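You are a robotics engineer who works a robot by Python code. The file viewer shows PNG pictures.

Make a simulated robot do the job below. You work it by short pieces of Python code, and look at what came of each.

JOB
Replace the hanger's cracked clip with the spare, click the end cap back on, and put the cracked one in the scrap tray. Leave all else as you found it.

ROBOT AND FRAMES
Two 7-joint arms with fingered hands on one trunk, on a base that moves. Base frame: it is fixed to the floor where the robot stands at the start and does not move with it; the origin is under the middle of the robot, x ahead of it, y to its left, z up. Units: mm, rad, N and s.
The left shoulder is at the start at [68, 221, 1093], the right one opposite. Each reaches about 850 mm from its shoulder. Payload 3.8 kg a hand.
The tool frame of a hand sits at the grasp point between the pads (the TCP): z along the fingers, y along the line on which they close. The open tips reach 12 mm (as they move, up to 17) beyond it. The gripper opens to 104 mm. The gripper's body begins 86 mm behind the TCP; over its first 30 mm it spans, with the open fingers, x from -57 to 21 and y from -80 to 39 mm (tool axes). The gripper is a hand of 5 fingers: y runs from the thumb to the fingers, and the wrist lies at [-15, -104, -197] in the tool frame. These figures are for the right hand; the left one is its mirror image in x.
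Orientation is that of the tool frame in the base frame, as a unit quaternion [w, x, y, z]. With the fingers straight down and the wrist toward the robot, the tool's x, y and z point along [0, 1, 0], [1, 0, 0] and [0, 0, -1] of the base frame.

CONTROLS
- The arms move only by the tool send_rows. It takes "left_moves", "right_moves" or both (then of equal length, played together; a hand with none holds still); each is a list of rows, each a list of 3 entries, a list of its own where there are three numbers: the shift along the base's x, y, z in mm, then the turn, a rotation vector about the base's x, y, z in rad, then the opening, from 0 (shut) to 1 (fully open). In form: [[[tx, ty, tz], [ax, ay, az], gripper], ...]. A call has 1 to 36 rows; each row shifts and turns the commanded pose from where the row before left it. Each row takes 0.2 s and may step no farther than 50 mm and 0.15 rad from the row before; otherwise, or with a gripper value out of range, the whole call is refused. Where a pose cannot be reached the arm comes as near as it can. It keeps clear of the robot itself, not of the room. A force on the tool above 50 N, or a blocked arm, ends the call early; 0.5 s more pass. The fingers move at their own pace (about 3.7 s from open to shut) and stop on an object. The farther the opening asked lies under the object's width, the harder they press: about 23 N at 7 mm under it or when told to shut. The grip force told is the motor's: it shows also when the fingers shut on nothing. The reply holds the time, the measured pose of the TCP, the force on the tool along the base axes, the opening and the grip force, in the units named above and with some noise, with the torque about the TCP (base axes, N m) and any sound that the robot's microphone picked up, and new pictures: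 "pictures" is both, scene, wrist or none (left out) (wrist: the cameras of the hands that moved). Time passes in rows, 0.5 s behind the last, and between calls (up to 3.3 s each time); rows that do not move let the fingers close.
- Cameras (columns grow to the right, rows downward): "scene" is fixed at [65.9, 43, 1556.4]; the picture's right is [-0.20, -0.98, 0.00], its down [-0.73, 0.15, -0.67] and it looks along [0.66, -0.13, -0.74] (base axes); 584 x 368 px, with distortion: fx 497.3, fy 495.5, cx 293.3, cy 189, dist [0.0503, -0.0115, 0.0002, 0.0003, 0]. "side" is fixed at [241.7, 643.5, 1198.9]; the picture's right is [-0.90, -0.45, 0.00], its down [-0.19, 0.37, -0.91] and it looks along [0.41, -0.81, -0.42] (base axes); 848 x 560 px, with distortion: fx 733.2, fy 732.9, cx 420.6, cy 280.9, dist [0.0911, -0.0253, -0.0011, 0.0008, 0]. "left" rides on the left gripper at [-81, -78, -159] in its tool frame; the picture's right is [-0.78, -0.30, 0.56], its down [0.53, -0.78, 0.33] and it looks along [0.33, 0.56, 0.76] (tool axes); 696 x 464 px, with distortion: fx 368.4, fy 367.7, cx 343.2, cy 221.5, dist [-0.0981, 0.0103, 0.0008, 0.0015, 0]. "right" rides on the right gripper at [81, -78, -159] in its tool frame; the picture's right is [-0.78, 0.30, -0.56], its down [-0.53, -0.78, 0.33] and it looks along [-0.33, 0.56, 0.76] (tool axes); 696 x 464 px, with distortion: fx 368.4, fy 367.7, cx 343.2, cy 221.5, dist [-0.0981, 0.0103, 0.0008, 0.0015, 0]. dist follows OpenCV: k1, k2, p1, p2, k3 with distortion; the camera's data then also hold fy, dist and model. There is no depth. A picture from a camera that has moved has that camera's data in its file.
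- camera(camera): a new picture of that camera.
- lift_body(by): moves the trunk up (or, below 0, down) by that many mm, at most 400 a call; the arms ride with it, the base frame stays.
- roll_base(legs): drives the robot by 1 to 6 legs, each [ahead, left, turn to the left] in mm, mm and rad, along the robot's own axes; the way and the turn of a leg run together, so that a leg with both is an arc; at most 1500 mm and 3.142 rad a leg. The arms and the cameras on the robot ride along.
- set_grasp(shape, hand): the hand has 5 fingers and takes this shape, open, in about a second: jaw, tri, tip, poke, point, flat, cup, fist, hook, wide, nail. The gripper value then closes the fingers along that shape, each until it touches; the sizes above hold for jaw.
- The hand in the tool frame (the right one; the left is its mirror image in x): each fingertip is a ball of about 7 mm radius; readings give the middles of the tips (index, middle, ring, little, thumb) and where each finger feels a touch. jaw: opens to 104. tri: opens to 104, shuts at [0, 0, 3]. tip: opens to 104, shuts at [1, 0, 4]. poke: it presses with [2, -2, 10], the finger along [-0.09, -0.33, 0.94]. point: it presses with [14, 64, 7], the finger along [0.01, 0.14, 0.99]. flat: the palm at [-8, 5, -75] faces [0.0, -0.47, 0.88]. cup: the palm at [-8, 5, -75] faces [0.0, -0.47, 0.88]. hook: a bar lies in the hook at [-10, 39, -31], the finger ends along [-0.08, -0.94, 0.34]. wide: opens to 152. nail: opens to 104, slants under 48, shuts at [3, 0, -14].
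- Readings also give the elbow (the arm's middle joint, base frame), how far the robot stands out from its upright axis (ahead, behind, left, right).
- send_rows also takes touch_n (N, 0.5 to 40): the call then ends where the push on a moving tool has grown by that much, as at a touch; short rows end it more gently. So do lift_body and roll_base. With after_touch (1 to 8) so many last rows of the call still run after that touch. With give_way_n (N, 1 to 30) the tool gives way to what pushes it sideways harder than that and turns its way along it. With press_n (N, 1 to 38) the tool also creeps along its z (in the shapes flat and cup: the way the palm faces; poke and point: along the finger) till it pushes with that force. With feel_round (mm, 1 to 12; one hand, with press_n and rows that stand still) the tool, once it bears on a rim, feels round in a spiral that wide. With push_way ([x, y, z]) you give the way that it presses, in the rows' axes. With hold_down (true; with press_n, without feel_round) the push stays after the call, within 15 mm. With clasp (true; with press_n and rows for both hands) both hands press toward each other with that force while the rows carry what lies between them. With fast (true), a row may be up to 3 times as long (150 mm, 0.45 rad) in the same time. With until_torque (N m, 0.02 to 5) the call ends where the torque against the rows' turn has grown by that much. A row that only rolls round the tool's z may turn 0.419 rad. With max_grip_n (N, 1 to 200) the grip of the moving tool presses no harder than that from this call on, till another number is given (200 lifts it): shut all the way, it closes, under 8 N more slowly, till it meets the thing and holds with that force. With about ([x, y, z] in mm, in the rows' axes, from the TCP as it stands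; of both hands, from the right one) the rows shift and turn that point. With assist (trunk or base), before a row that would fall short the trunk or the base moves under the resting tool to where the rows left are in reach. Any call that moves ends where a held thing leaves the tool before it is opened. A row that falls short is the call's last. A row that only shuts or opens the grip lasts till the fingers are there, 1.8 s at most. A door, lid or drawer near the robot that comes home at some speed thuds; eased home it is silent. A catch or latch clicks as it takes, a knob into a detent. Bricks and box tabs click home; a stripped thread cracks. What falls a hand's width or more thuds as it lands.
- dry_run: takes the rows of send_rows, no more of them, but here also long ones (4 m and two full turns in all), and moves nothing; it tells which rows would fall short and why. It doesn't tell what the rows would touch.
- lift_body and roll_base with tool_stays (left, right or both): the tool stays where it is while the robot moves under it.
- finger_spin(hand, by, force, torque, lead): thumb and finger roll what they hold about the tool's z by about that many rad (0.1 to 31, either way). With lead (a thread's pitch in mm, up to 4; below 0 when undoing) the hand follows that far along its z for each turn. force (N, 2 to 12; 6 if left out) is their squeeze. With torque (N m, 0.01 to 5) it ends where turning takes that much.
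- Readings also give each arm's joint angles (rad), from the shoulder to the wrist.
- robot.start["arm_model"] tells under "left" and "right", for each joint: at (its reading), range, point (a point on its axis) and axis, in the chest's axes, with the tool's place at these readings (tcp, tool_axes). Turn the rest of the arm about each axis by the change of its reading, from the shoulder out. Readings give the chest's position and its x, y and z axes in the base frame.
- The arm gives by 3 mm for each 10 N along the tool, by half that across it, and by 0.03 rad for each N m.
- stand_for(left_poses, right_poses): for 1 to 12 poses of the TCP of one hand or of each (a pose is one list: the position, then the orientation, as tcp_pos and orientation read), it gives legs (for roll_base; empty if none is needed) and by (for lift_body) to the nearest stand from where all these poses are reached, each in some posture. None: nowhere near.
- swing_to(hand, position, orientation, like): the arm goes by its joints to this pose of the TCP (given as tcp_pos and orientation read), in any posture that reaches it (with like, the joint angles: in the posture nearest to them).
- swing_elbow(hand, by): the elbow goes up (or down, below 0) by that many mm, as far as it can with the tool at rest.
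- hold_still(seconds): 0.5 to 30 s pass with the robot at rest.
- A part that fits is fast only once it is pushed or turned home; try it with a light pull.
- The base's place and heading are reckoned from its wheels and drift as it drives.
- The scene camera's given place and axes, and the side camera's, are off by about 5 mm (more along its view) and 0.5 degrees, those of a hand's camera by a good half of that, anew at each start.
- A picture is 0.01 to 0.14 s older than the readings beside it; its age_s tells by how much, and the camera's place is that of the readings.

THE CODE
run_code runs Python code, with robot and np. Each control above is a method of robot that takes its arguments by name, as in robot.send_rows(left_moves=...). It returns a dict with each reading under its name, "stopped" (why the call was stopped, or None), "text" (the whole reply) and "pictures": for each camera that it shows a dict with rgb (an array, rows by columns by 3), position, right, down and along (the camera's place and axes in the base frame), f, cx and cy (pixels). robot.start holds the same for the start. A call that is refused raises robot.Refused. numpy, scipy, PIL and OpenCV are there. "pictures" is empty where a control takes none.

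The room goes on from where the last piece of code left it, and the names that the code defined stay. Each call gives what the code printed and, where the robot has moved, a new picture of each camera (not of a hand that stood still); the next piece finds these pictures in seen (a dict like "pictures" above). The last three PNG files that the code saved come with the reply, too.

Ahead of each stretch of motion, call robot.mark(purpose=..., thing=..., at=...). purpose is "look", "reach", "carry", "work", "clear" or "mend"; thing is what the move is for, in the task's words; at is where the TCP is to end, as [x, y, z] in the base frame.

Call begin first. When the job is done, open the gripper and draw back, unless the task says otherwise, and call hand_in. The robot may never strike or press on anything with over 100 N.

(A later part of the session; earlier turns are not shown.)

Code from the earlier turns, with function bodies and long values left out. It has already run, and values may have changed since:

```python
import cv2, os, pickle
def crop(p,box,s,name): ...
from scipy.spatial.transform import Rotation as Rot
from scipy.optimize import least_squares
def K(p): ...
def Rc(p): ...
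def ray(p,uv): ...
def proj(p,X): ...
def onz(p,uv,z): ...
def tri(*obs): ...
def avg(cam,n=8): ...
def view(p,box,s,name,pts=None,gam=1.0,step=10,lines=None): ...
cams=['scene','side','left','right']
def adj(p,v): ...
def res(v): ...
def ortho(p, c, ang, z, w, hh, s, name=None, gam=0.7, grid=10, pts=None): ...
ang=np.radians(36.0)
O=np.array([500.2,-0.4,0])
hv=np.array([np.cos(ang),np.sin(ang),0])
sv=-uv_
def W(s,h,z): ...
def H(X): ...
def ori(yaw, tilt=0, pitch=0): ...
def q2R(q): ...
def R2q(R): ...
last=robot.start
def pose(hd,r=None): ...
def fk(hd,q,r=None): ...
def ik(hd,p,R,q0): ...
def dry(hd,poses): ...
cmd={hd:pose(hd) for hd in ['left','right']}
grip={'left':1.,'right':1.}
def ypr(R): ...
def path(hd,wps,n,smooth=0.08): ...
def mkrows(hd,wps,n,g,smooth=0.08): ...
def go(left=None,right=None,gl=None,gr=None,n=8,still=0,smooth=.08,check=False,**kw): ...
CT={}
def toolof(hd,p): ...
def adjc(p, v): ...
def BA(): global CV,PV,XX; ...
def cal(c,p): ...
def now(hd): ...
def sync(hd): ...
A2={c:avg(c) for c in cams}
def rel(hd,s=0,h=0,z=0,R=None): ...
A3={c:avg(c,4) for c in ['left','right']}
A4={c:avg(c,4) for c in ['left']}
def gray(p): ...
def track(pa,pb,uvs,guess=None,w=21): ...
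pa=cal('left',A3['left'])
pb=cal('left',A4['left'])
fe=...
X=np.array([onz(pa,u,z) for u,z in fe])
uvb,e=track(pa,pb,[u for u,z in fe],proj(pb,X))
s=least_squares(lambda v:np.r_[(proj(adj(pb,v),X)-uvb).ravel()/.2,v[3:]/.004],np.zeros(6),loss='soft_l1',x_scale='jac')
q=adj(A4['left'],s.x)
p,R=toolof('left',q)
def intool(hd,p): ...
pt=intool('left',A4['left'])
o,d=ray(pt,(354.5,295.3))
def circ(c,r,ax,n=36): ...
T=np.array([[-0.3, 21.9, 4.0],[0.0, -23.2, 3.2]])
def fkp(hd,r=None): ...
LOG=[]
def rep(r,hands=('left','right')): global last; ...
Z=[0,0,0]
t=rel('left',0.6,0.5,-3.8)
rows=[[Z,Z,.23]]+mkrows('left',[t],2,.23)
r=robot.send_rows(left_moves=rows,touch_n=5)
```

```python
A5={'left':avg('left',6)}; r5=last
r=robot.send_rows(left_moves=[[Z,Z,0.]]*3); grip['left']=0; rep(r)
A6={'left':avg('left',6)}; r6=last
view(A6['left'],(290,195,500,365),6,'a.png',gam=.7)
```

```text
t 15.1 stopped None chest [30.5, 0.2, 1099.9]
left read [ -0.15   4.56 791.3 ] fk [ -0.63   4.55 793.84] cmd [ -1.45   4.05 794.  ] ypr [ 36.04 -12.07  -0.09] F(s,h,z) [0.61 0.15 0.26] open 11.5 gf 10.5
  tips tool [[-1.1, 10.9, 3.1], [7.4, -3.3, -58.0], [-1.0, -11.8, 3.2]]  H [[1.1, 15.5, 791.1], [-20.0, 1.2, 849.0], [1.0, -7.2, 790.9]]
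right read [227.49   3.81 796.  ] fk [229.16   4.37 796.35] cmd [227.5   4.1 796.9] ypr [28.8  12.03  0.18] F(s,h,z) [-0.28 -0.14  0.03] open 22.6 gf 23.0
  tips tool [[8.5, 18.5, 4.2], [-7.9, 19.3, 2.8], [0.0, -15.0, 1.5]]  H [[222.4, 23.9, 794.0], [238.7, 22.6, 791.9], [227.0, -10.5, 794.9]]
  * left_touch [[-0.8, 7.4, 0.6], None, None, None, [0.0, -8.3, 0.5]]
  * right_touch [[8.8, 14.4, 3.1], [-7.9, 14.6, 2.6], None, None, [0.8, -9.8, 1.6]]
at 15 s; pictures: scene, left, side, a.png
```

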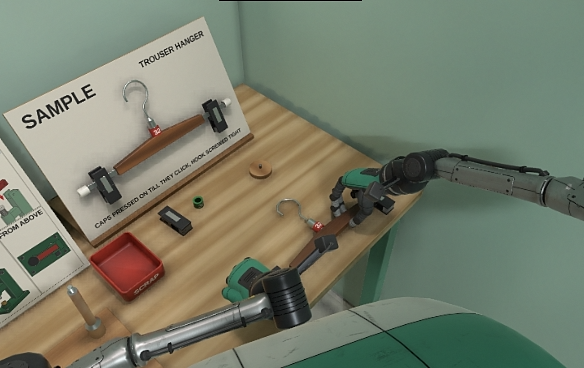

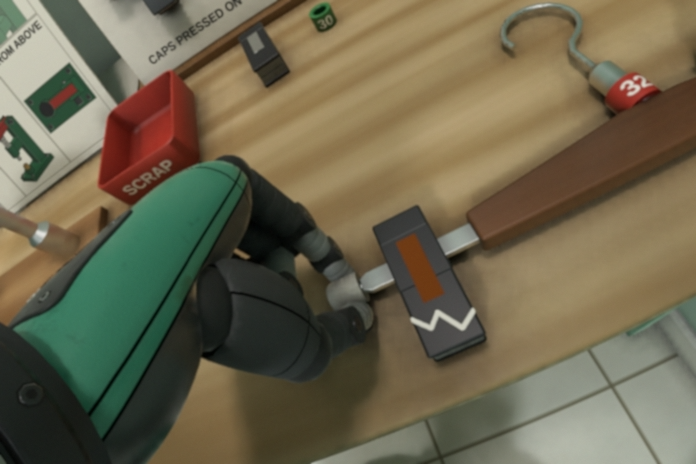

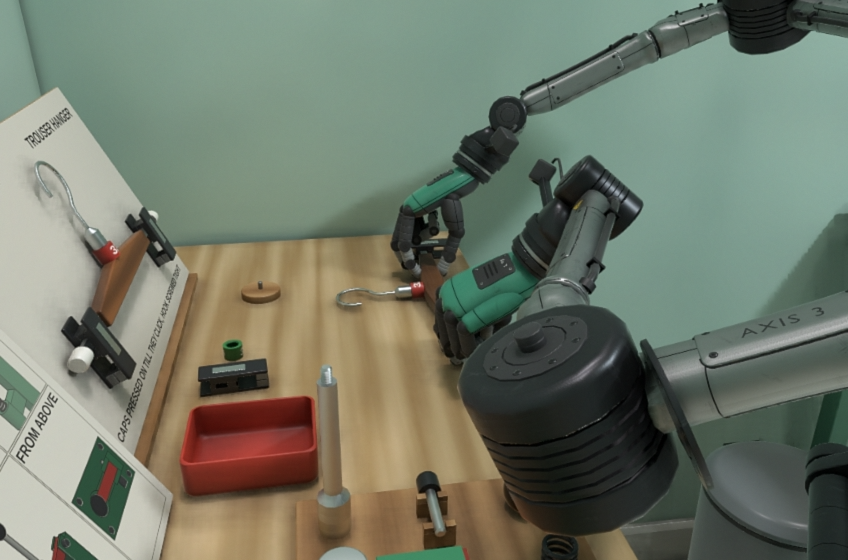

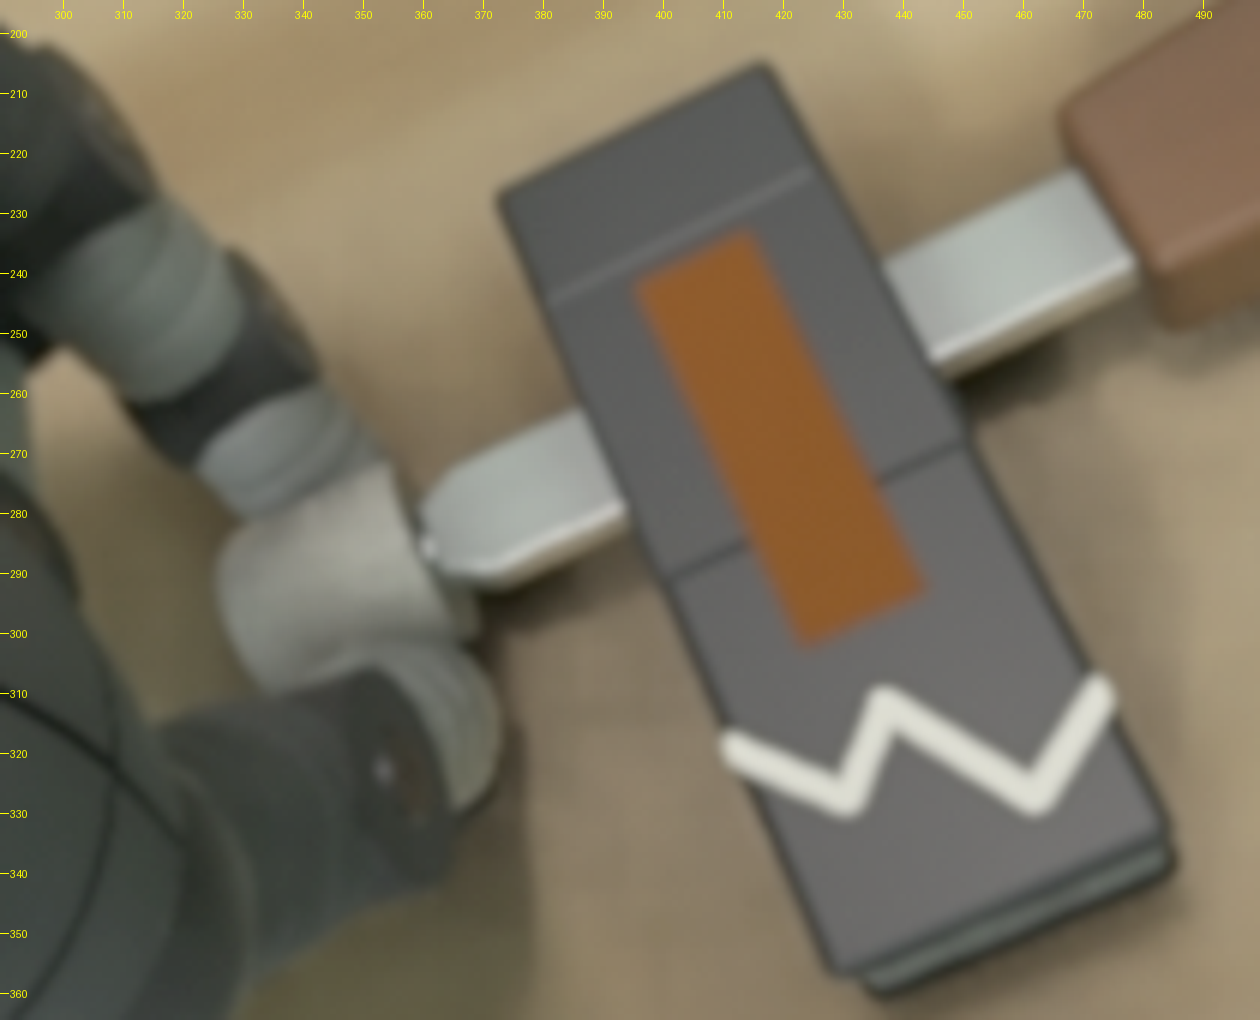

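```python
def camfk(hd,p,r):
    a,R=fkp(hd,r); q=dict(p); q['position']=a+R@CT[hd][0]; q['right'],q['down'],q['along']=(R@CT[hd][1]).T; return cal(hd,q)
fe=[(322,14),(257,42),(160,168),(507,52),(628,88),(418,207),(377,229),(436,311),(468,213),(428,356),(365,283),(333,293)]
uvb,e=track(A5['left'],A6['left'],fe,w=15); print(np.c_[fe,uvb-fe,e])
pt=intool('left',A6['left'])
o,d=ray(pt,(347,290.7))
for y in (-2,-1,0,1): print(o+d*(y-o[1])/d[1])
T=np.array(last['left_fingertips'])
view(pt,(300,240,400,340),10,'a.png',gam=.6,pts=np.r_[T[[0,4]]],lines=[circ(T[0],6.4,T[0]-o),circ(T[4],7,T[4]-o)])
T=np.array(r5['left_fingertips'])
view(intool('left',A5['left']),(300,240,400,340),10,'b.png',gam=.6,pts=np.r_[T[[0,4]]],lines=[circ(T[0],6.4,T[0]-o),circ(T[4],7,T[4]-o)])
p=camfk('left',A6['left'],r6)
print(proj(p,[W(1,4,792.3),W(2,4,792.3),W(1,5,792.3),W(1,4,793.3)]))
```

```text
[[322.    14.    -0.51  -0.11   1.8 ]
 [257.    42.    -0.9   -0.64   2.22]
 [160.   168.    -0.85  -0.05   1.34]
 [507.    52.    -1.93   0.24   3.19]
 [628.    88.    -1.07  -0.2    3.58]
 [418.   207.    -2.59  -1.36   2.04]
 [377.   229.    -3.05  -1.14   3.17]
 [436.   311.    -1.35   1.19   5.12]
 [468.   213.    -1.34   0.19   1.35]
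 [428.   356.    -1.28   1.65   2.05]
 [365.   283.    -3.15   1.19   3.59]
 [333.   293.    -2.06   2.88  15.36]]
[-4.8  -2.   -6.02]
[-3.75 -1.   -3.95]
[-2.7   0.   -1.88]
[-1.65  1.    0.19]
[[349.11 294.29]
 [350.82 293.47]
 [348.5  292.58]
 [348.39 293.76]]
at 15 s; pictures: a.png, b.png
```

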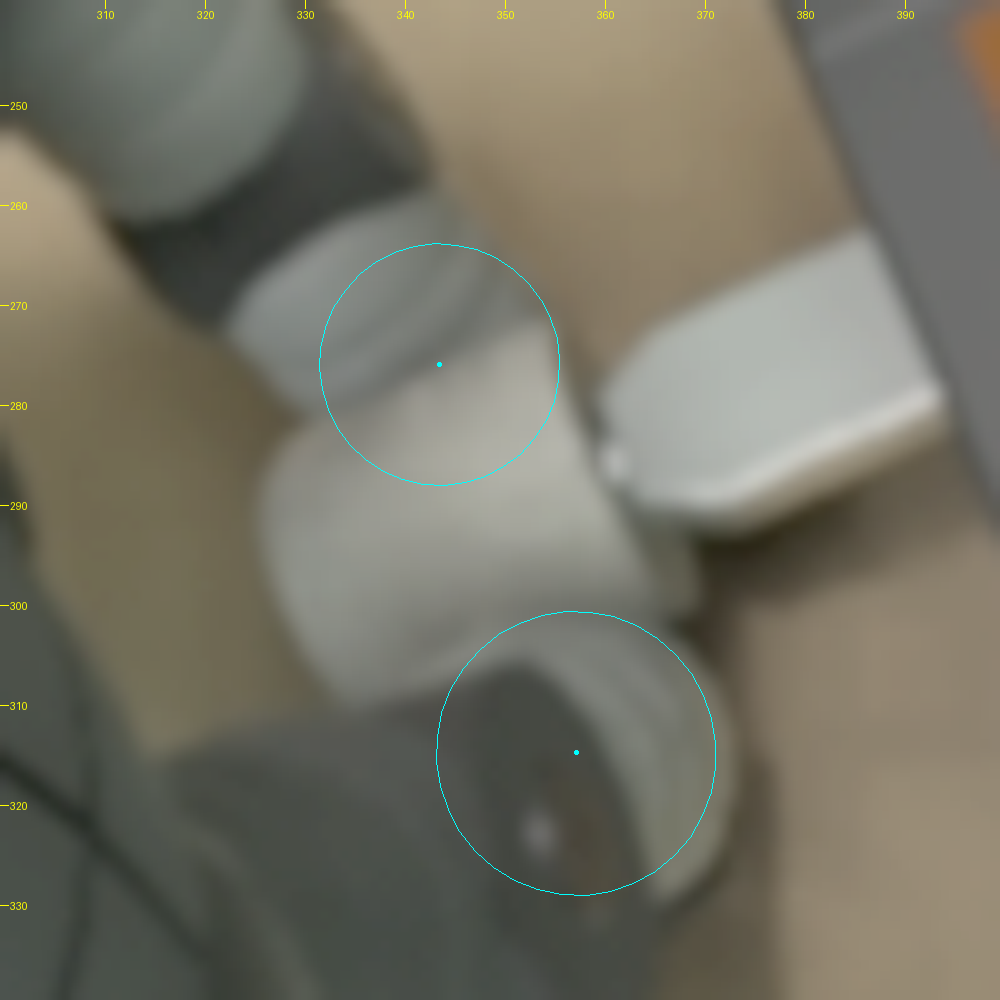

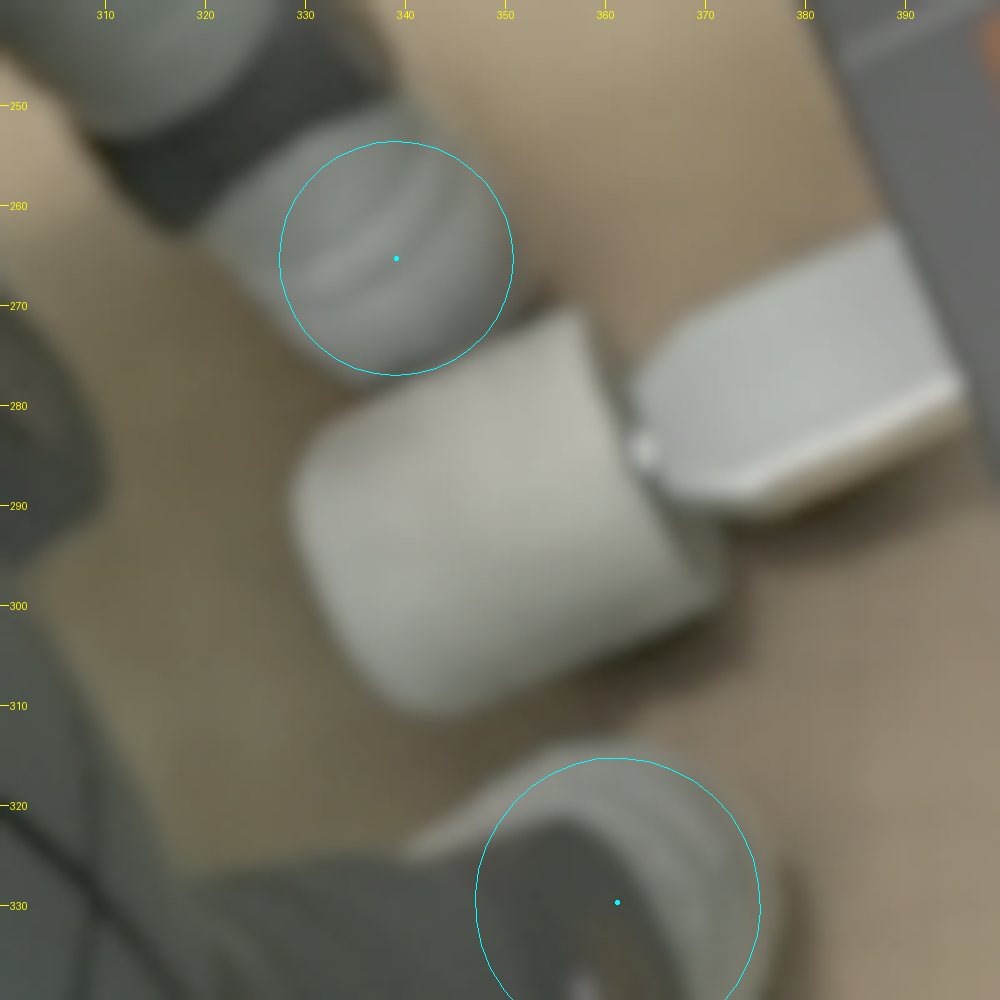

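```python
r=robot.hold_still(seconds=0.6); rep(r)
A7={'left':avg('left',6)}
uvb,e=track(A6['left'],A7['left'],fe,w=15); print(np.c_[fe,uvb-fe,e])
```

```text
t 15.7 stopped None chest [30.5, 0.2, 1099.9]
left read [ -0.31   4.68 791.3 ] fk [ -1.25   5.47 793.64] cmd [ -1.45   4.05 794.  ] ypr [ 36.04 -12.07  -0.09] F(s,h,z) [ 0.73 -0.03  0.04] open 10.7 gf 9.9
  tips tool [[-0.5, 11.2, 3.2], [7.5, -1.8, -58.6], [-0.7, -13.3, 3.0]]  H [[-0.1, 16.7, 790.6], [-20.8, 3.5, 849.4], [0.1, -7.8, 790.8]]
right read [227.35   3.79 796.  ] fk [228.89   5.04 797.17] cmd [227.5   4.1 796.9] ypr [28.8  12.03  0.18] F(s,h,z) [-0.79  0.12  0.25] open 22.6 gf 23.0
  tips tool [[8.5, 18.5, 4.2], [-7.9, 19.3, 2.8], [0.0, -15.0, 1.5]]  H [[222.1, 24.5, 794.8], [238.4, 23.3, 792.8], [226.7, -9.8, 795.7]]
  * left_touch [[-0.4, 6.9, 2.6], None, None, None, [-0.2, -7.4, 1.3]]
  * right_touch [[9.0, 15.2, 3.0], [-7.9, 13.7, 3.1], None, None, [1.5, -9.8, 2.0]]
[[322.    14.     0.2    0.09   1.51]
 [257.    42.     0.62   0.85   2.49]
 [160.   168.     0.17   0.09   1.28]
 [507.    52.     0.1    0.47   2.01]
 [628.    88.     0.2    0.25   2.74]
 [418.   207.     0.05   0.02   0.96]
 [377.   229.    -0.05   0.12   0.76]
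 [436.   311.     0.22   0.34   1.76]
 [468.   213.     0.08   0.04   0.83]
 [428.   356.     0.22   0.53   1.96]
 [365.   283.     0.08   0.21   1.82]
 [333.   293.    -0.09  -0.08   1.65]]
at 16 s; pictures: scene, side
```

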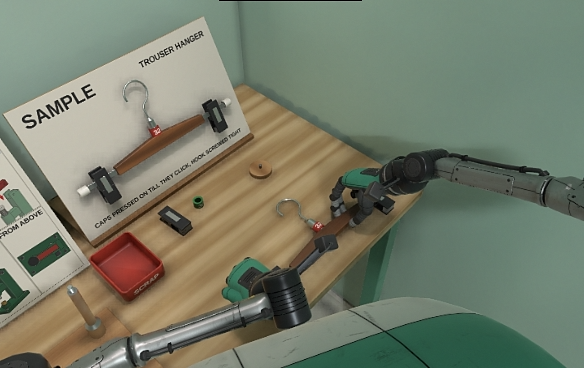

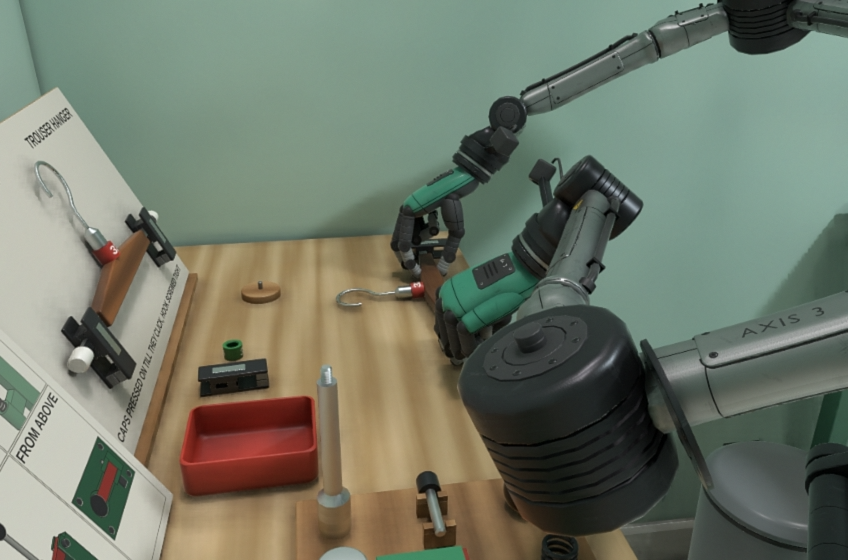

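```python
robot.mark(purpose='work',thing='end cap (pull off)',at=W(-25,4,794).round().tolist())
r=go(left=[rel('left',-8,0,0)],n=5,still=2)
A8={c:avg(c,4) for c in ['left','right']}
view(A8['left'],(290,195,500,365),6,'a.png',gam=.7)
```

```text
t 17.2 stopped None chest [30.4, 0.2, 1099.9]
left read [ -6.49   4.34 793.6 ] fk [ -6.95   4.66 793.78] cmd [ -9.45   4.05 794.  ] ypr [ 35.93 -12.16  -0.15] F(s,h,z) [6.79 0.23 0.03] open 9.9 gf 23.1
  tips tool [[-0.7, 10.2, 3.3], [7.5, -1.8, -58.6], [-2.5, -12.3, 2.0]]  H [[-5.6, 14.9, 790.7], [-26.6, 2.7, 849.5], [-4.1, -7.6, 792.3]]
right read [225.83   3.91 794.9 ] fk [225.23   4.86 796.57] cmd [227.5   4.1 796.9] ypr [29.03 12.37  0.49] F(s,h,z) [-6.3  -0.58  1.32] open 22.6 gf 22.3
  tips tool [[8.5, 18.5, 4.2], [-7.9, 19.3, 2.8], [1.3, -14.7, 1.6]]  H [[218.3, 24.3, 794.2], [234.6, 23.2, 792.1], [221.9, -9.5, 795.4]]
  * left_touch [[-0.5, 7.3, 2.2], None, None, None, [-2.2, -7.2, 1.1]]
  * right_touch [[9.5, 15.1, 2.9], [-8.3, 13.9, 3.1], None, None, [1.8, -9.1, 2.0]]
at 17 s; pictures: scene, left, side, a.png
```

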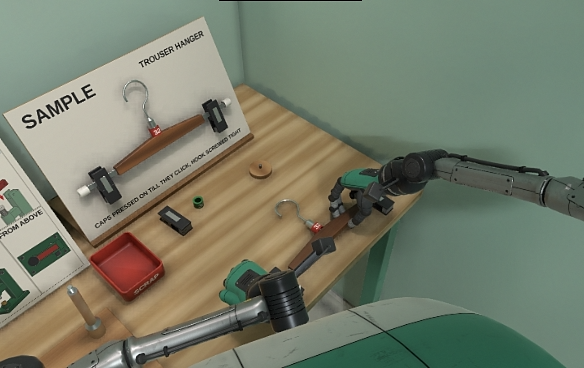

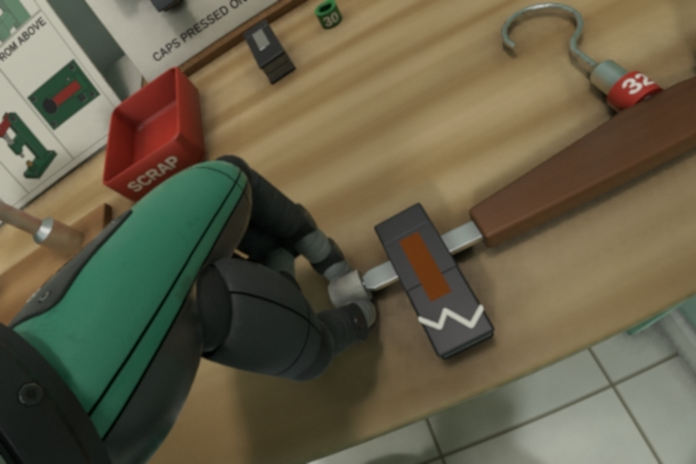

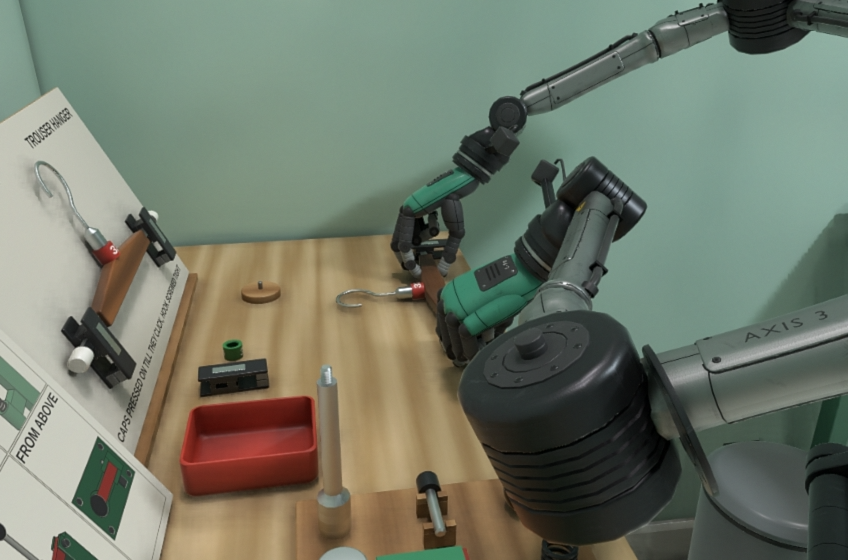

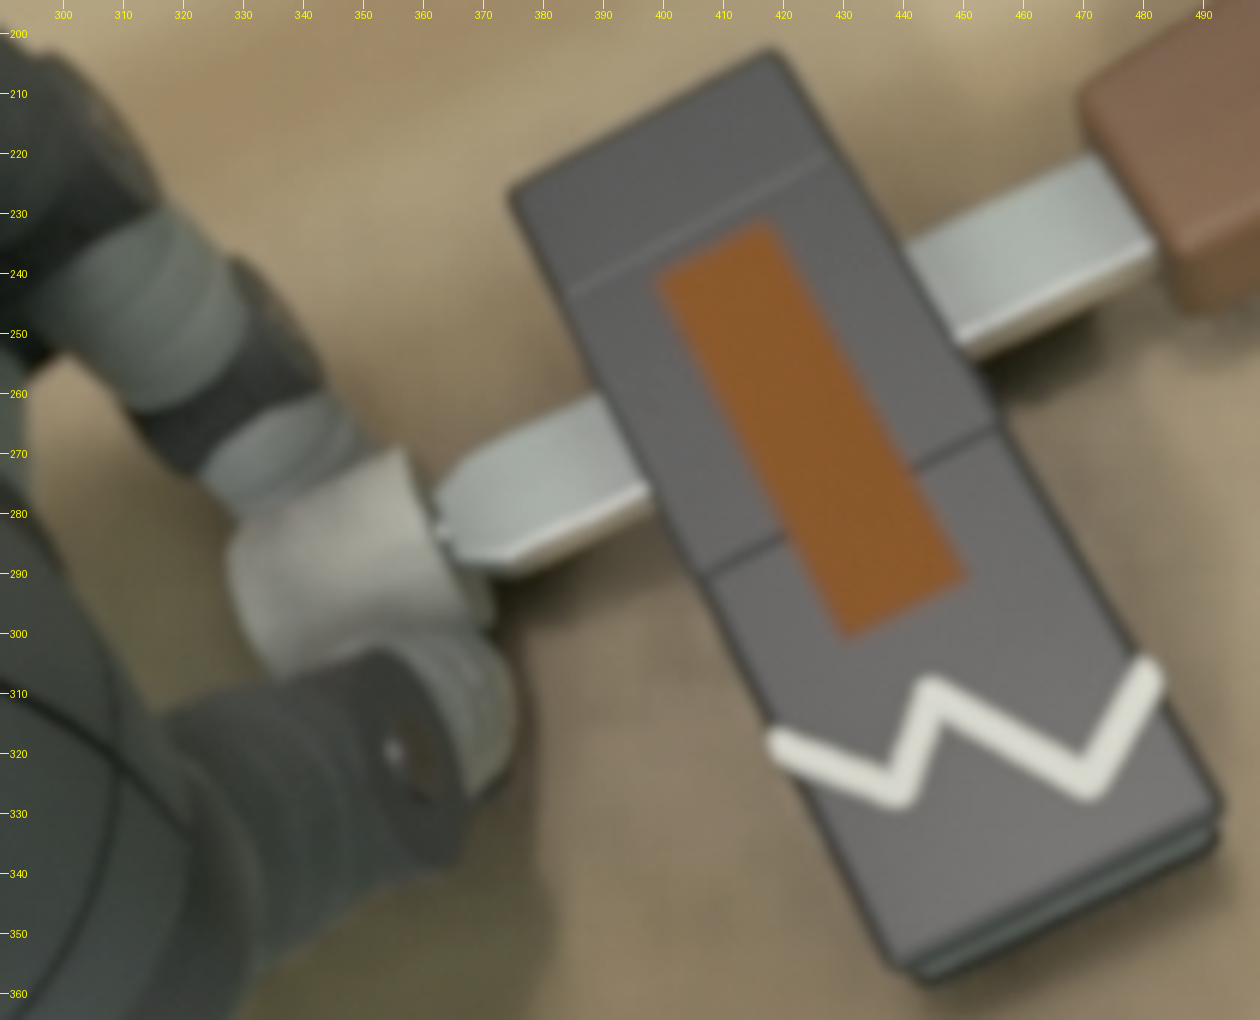

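```python
r=go(left=[rel('left',-17,0,0)],n=9,still=2)
A9={c:avg(c,6) for c in ['left','right']}; r9=r
view(A9['left'],(290,175,530,365),5,'a.png',gam=.7)
```

```text
t 18.4 stopped stopped in row 5 (left hand): the held thing left the tool; the commanded pose is now the measured one chest [30.0, -0.2, 1100.8]
left read [-17.69   4.57 792.6 ] fk [-17.32   4.94 792.53] cmd [-26.45   4.05 794.  ] ypr [ 35.93 -11.91  -0.15] F(s,h,z) [-0.13  0.34  0.8 ] open 3.6 gf 0.1
  tips tool [[-2.3, 7.1, 3.8], [8.2, -4.0, -50.1], [3.0, -6.1, 1.6]]  H [[-14.3, 12.0, 789.3], [-35.7, 0.9, 839.8], [-19.9, -1.2, 790.3]]
right read [228.36   4.17 796.6 ] fk [229.52   4.29 796.07] cmd [227.5   4.1 796.9] ypr [28.79 12.07  0.34] F(s,h,z) [0.7  0.11 0.9 ] open 22.6 gf 22.9
  tips tool [[8.5, 18.5, 4.2], [-7.9, 19.3, 2.8], [-0.2, -14.6, 1.6]]  H [[222.7, 23.8, 793.7], [239.0, 22.5, 791.6], [227.5, -10.2, 794.5]]
  * right_touch [[8.9, 14.6, 2.3], [-8.1, 14.2, 2.9], None, None, [1.0, -9.7, 2.8]]
  * heard pop
  * stopped in row 5 (left hand) the held thing left the tool; the commanded pose is now the measured one
at 19 s; pictures: scene, left, side, a.png
```

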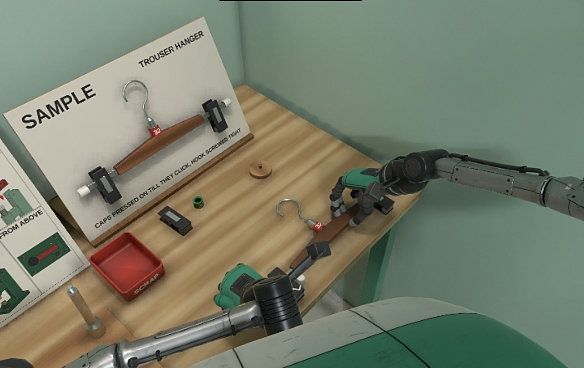

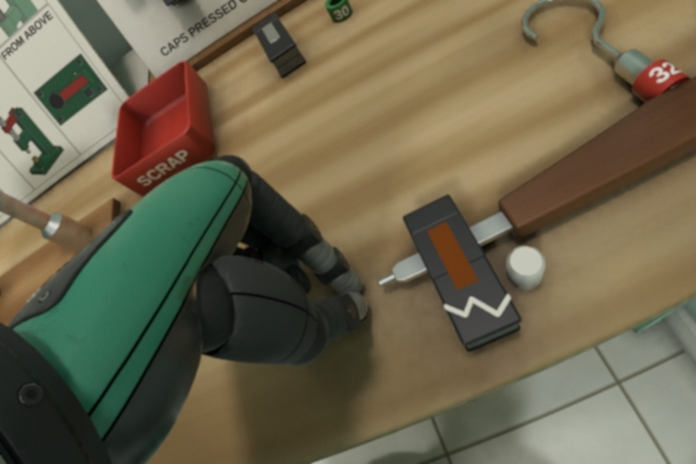

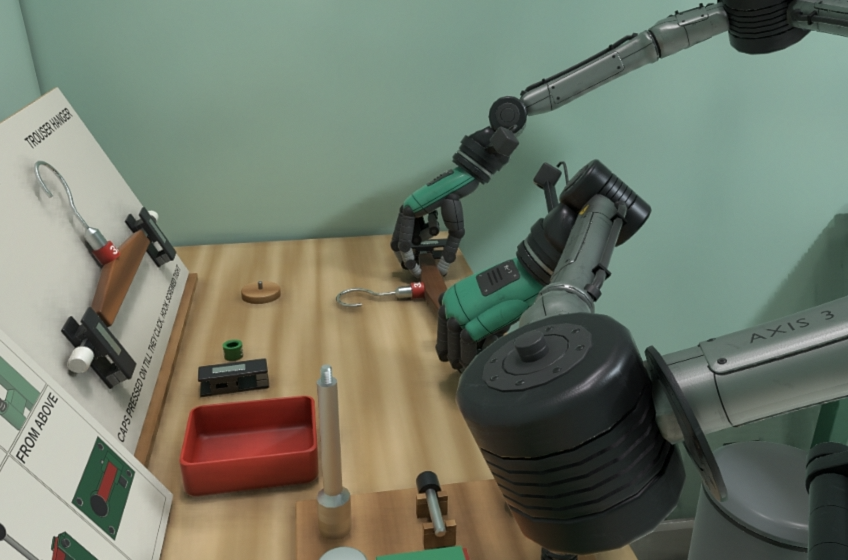

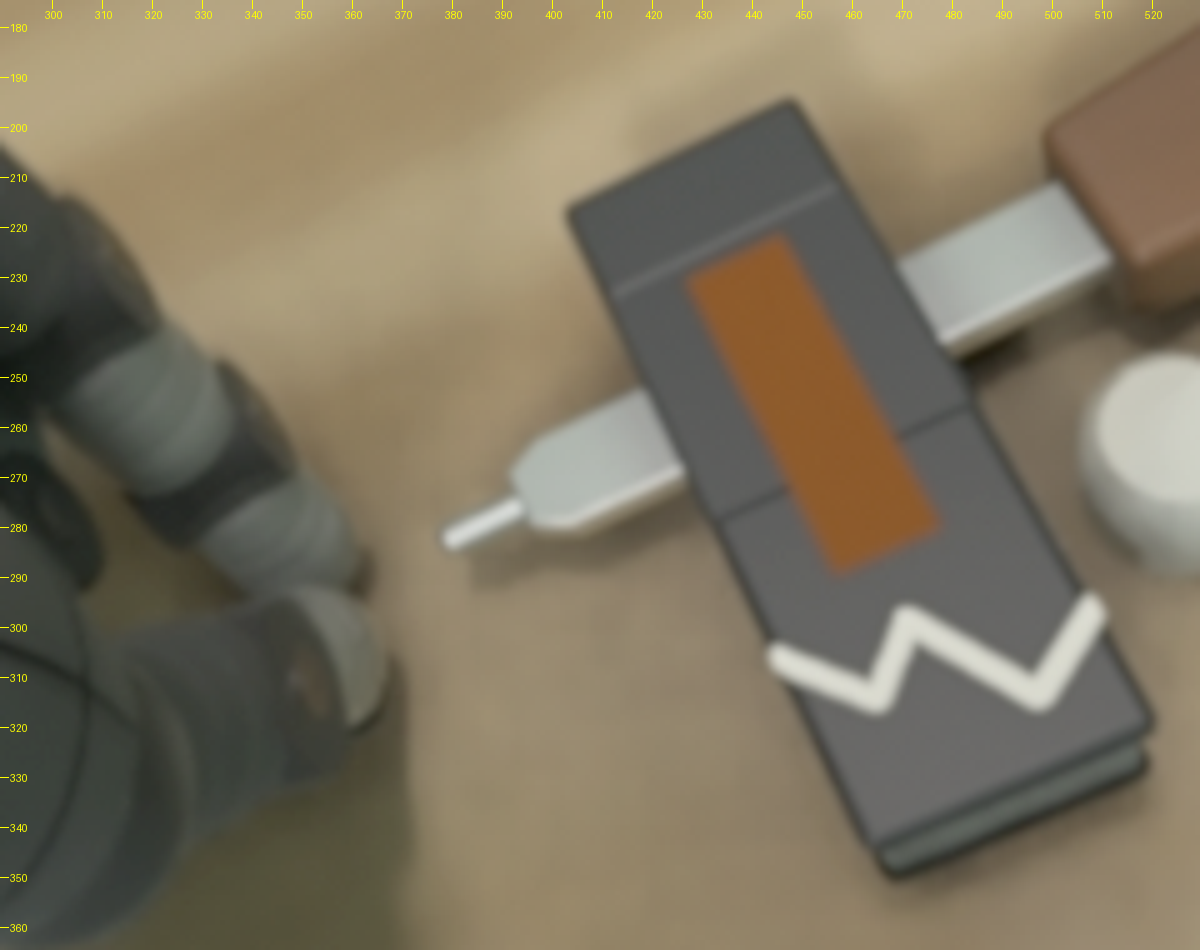

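```python
A9={c:avg(c,8) for c in cams}
cmd['left']=(W(-17.4,4.8,792.6),cmd['left'][1])
pl=camfk('left',A9['left'],r9); pr=camfk('right',A9['right'],r9)
view(pl,(480,215,570,310),10,'a.png',gam=.9)
view(pr,(0,100,160,300),5,'b.png',gam=.8)
ortho(pl,O,ang,792.3,(-15,95),(-50,30),10,'c.png',grid=5)
print(H(onz(pl,(524.5,259.5),798)))
```

```text
[ 65.24 -19.99 798.  ]
at 19 s; pictures: a.png, b.png, c.png
```

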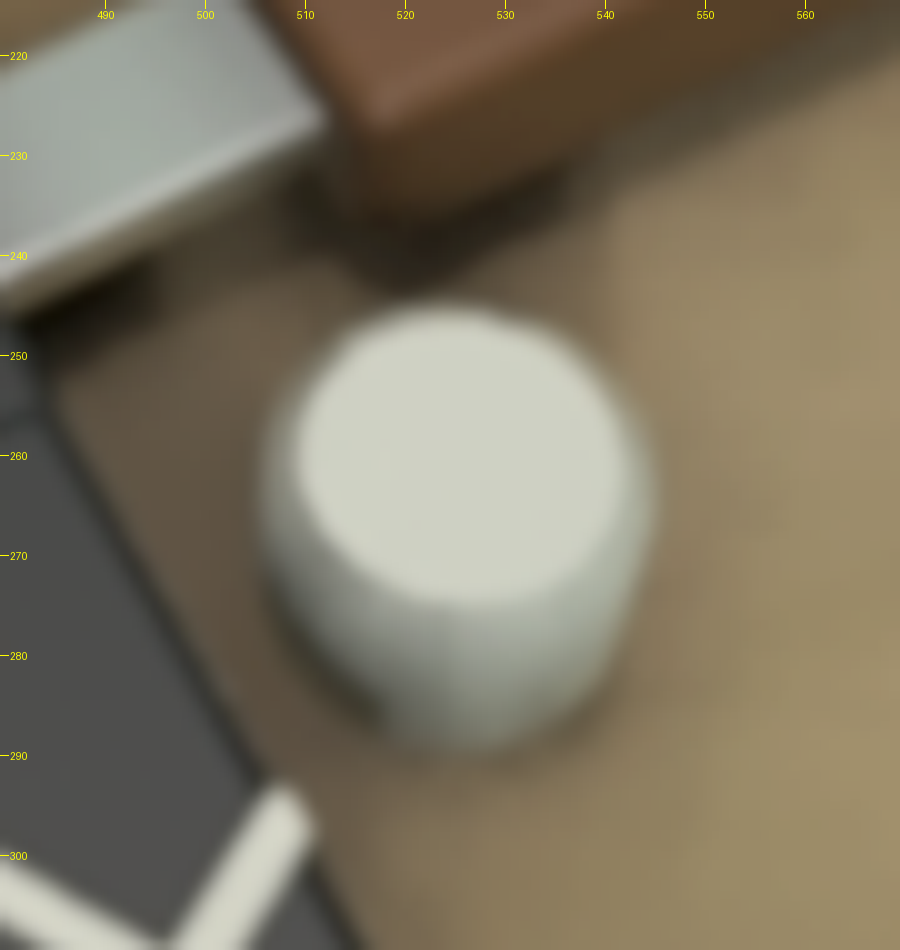

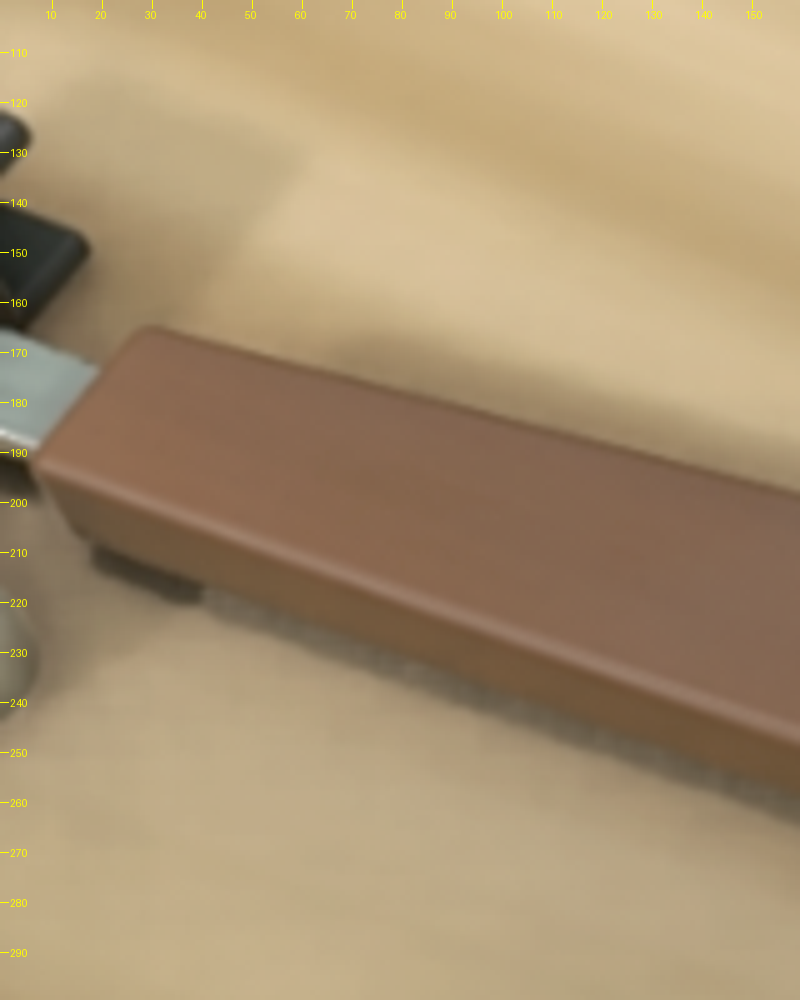

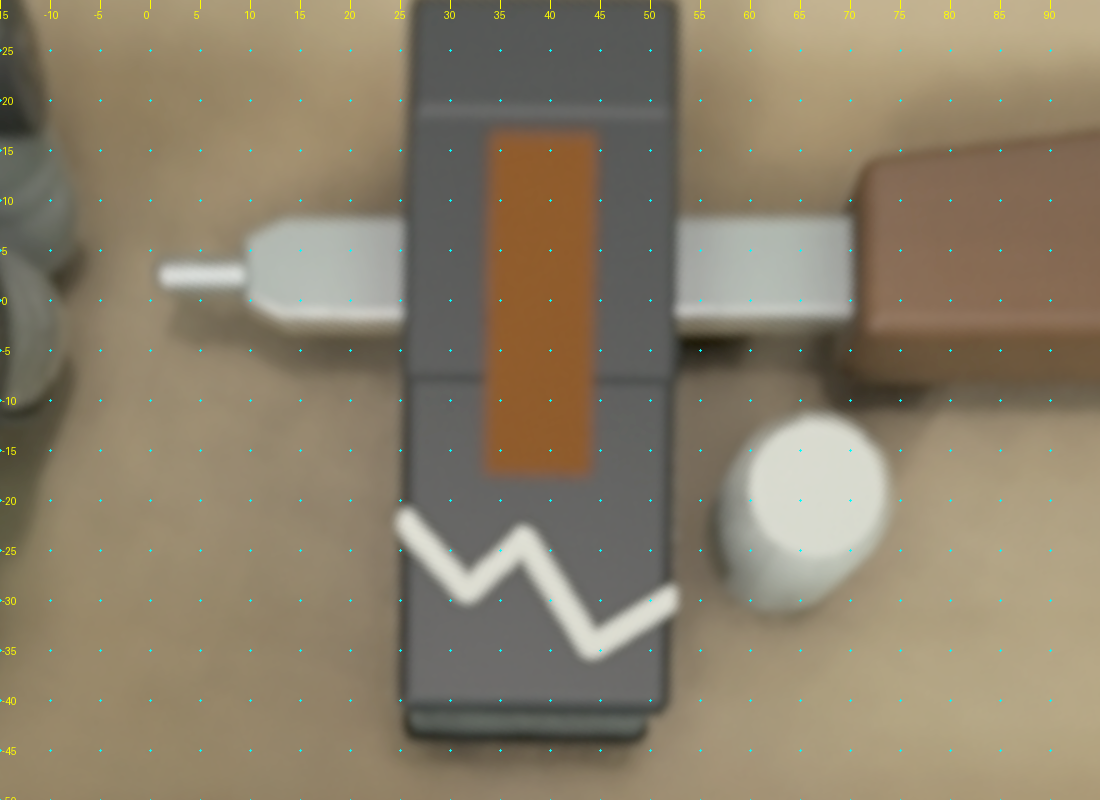

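```python
robot.mark(purpose='reach',thing='cracked clip',at=W(39,-9,800).round().tolist())
r=go(left=[(W(-15,3,826),ori(36,-10)),(W(30,-7,846),ori(35.5,-6))],gl=.8,n=8)
r=robot.set_grasp(shape='tri',hand='left'); grip['left']=1
go(left=[(W(38.7,-8.8,826),ori(35.5,-5)),(W(38.7,-8.8,800),ori(35.5,-5))],gl=.78,n=7,check=True)
r=go(left=[(W(38.7,-8.8,826),ori(35.5,-5)),(W(38.7,-8.8,800),ori(35.5,-5))],gl=.78,n=7)
A10={c:avg(c,6) for c in ['left']}; r10=r
pl=camfk('left',A10['left'],r10); a,R=fkp('left'); T=a+np.array(r['left_fingertips'])@R.T
ortho(pl,O,ang,802.5,(-15,95),(-75,55),8,'a.png',grid=5,pts=T[[0,1,4]])
```

```text
t 20.7 stopped None chest [30.1, -0.5, 1100.5]
left read [ 30.54  -6.62 847.3 ] fk [ 30.85  -7.12 847.6 ] cmd [ 30.  -7. 846.] ypr [35.69 -5.95  0.04] F(s,h,z) [ 0.01 -0.5   0.  ] open 82.3 gf 0.0
  tips tool [[-0.5, 49.5, 3.8], [8.2, -2.2, -46.8], [-0.3, -48.5, 3.4]]  H [[32.1, 42.4, 843.8], [17.8, -9.2, 893.3], [31.2, -55.6, 844.3]]
right read [228.36   4.17 796.6 ] fk [228.83   4.29 795.83] cmd [227.5   4.1 796.9] ypr [28.89 12.08  0.33] F(s,h,z) [-0.29 -0.4  -1.1 ] open 22.5 gf 23.2
  tips tool [[8.5, 18.5, 4.2], [-7.9, 19.3, 2.8], [-0.2, -14.6, 1.6]]  H [[222.0, 23.8, 793.5], [238.3, 22.5, 791.4], [226.9, -10.2, 794.3]]
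  * right_touch [[9.5, 15.5, 2.9], [-7.8, 14.1, 2.5], None, None, [0.6, -10.5, 1.6]]
every row is in reach
left fingertips at the last pose, as now bent (base frame): [[566.0, -11.0, 798.0], [558.0, 4.0, 796.0], [492.0, -17.0, 854.0], [484.0, -7.0, 859.0], [467.0, -72.0, 799.0]]
t 23.8 stopped None chest [29.8, -0.3, 1101.2]
left read [ 38.96  -8.65 799.5 ] fk [ 38.91  -9.19 799.86] cmd [ 38.7  -8.8 800. ] ypr [35.17 -4.97 -0.12] F(s,h,z) [-0.3  -1.26  0.6 ] open 84.2 gf 0.1
  tips tool [[-9.7, 50.7, 5.3], [9.2, 46.4, 3.7], [0.3, -45.7, 3.9]]  H [[49.8, 41.4, 795.5], [30.8, 37.3, 795.4], [38.3, -54.9, 795.9]]
right read [228.36   4.17 796.6 ] fk [228.28   4.48 795.77] cmd [227.5   4.1 796.9] ypr [28.79 12.07  0.34] F(s,h,z) [ 0.15 -0.98  0.  ] open 22.5 gf 23.1
  tips tool [[8.5, 18.5, 4.2], [-7.9, 19.3, 2.8], [1.2, -14.4, 1.7]]  H [[221.4, 24.0, 793.4], [237.7, 22.7, 791.3], [225.0, -9.6, 794.4]]
  * right_touch [[8.5, 15.1, 2.6], [-7.6, 14.4, 3.0], None, None, [1.5, -10.0, 1.7]]
at 24 s; pictures: scene, left, side, a.png
```

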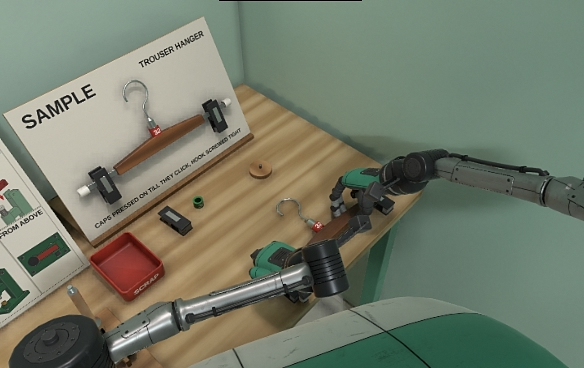

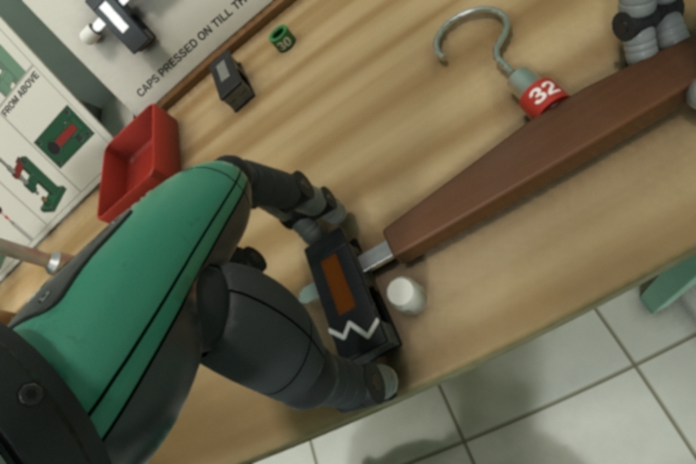

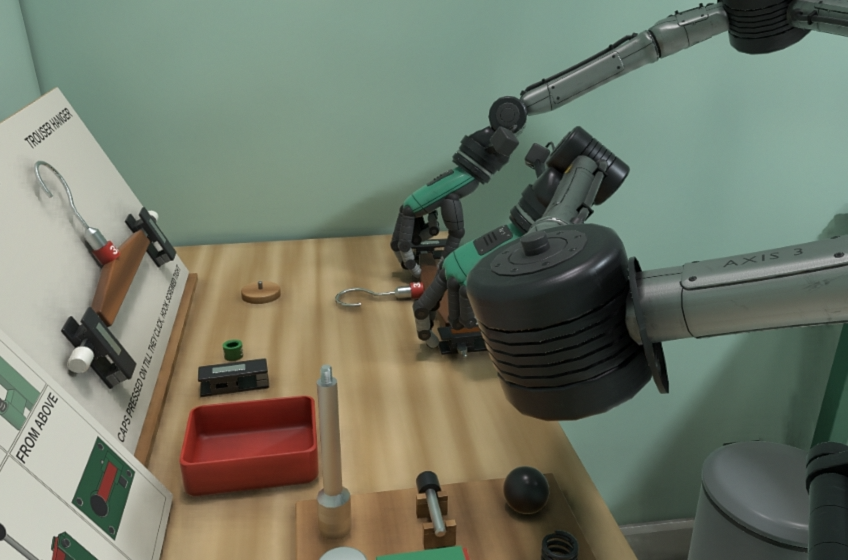

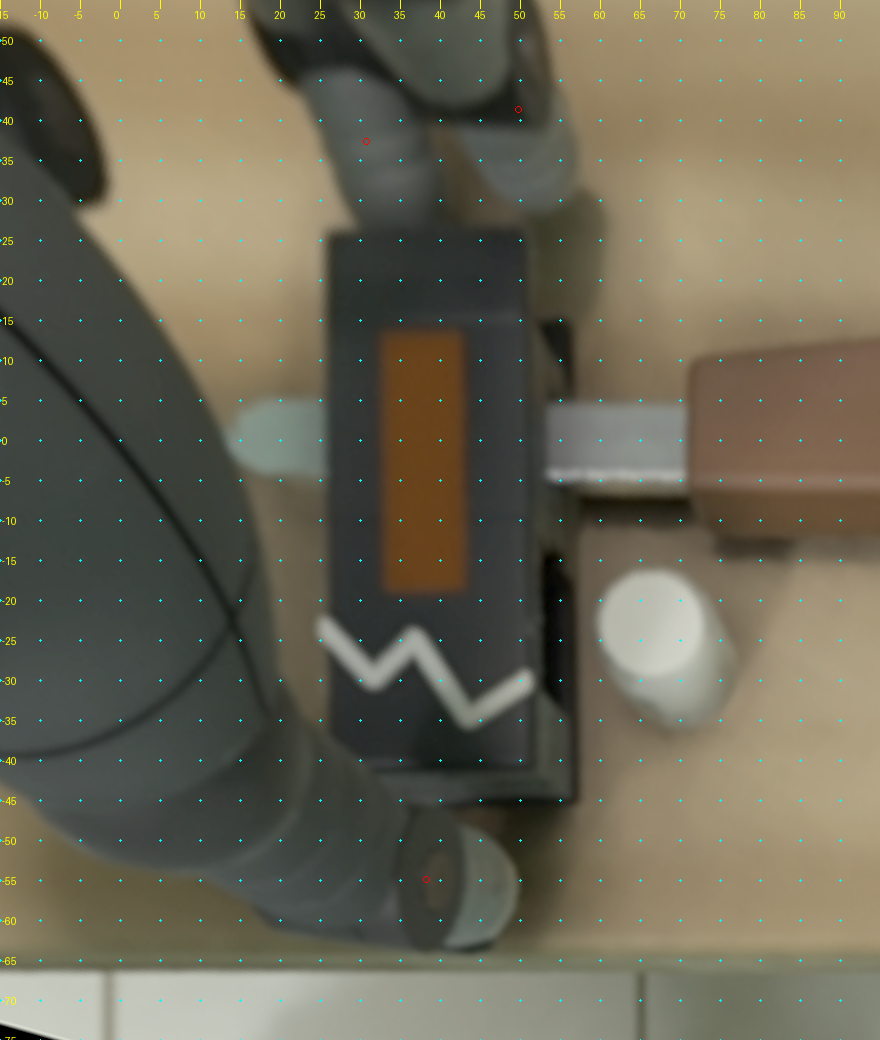

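```python
t=rel('left',-1.3,0.3,0)
rows=mkrows('left',[t],2,[.74,.70])+[[Z,Z,0.]]*3
r=robot.send_rows(left_moves=rows,max_grip_n=10); cmd['left']=t; grip['left']=0; rep(r)
A11={c:avg(c,6) for c in ['left','side']}; r11=r
view(A11['left'],(270,170,460,420),5,'a.png',gam=.6)
view(A11['side'],(395,260,505,375),9,'b.png',gam=.6)
```

```text
t 26.4 stopped None chest [29.8, -0.3, 1101.2]
left read [ 37.88 -10.47 799.7 ] fk [ 37.88  -9.95 799.77] cmd [ 37.4  -8.5 800. ] ypr [35.17 -4.97 -0.12] F(s,h,z) [ 0.15  0.02 -0.35] open 60.2 gf 10.5
  tips tool [[-7.6, 39.3, 4.1], [9.7, 38.0, 3.4], [0.0, -37.3, 3.5]]  H [[46.4, 29.2, 796.4], [29.1, 28.2, 795.6], [37.7, -47.2, 796.2]]
right read [228.28   4.23 796.8 ] fk [228.76   4.45 796.52] cmd [227.5   4.1 796.9] ypr [28.89 12.08  0.33] F(s,h,z) [-0.18 -0.25 -0.04] open 22.5 gf 23.1
  tips tool [[8.5, 18.5, 4.2], [-7.9, 19.3, 2.8], [1.2, -14.4, 1.7]]  H [[221.9, 23.9, 794.2], [238.2, 22.7, 792.1], [225.4, -9.7, 795.1]]
  * left_touch [[-9.3, 36.1, -0.1], [9.3, 35.1, -1.5], None, None, [-0.1, -32.2, 1.2]]
  * right_touch [[9.3, 14.7, 2.9], [-8.3, 14.3, 3.5], None, None, [1.6, -10.7, 2.1]]
at 26 s; pictures: scene, left, side, a.png, b.png
```

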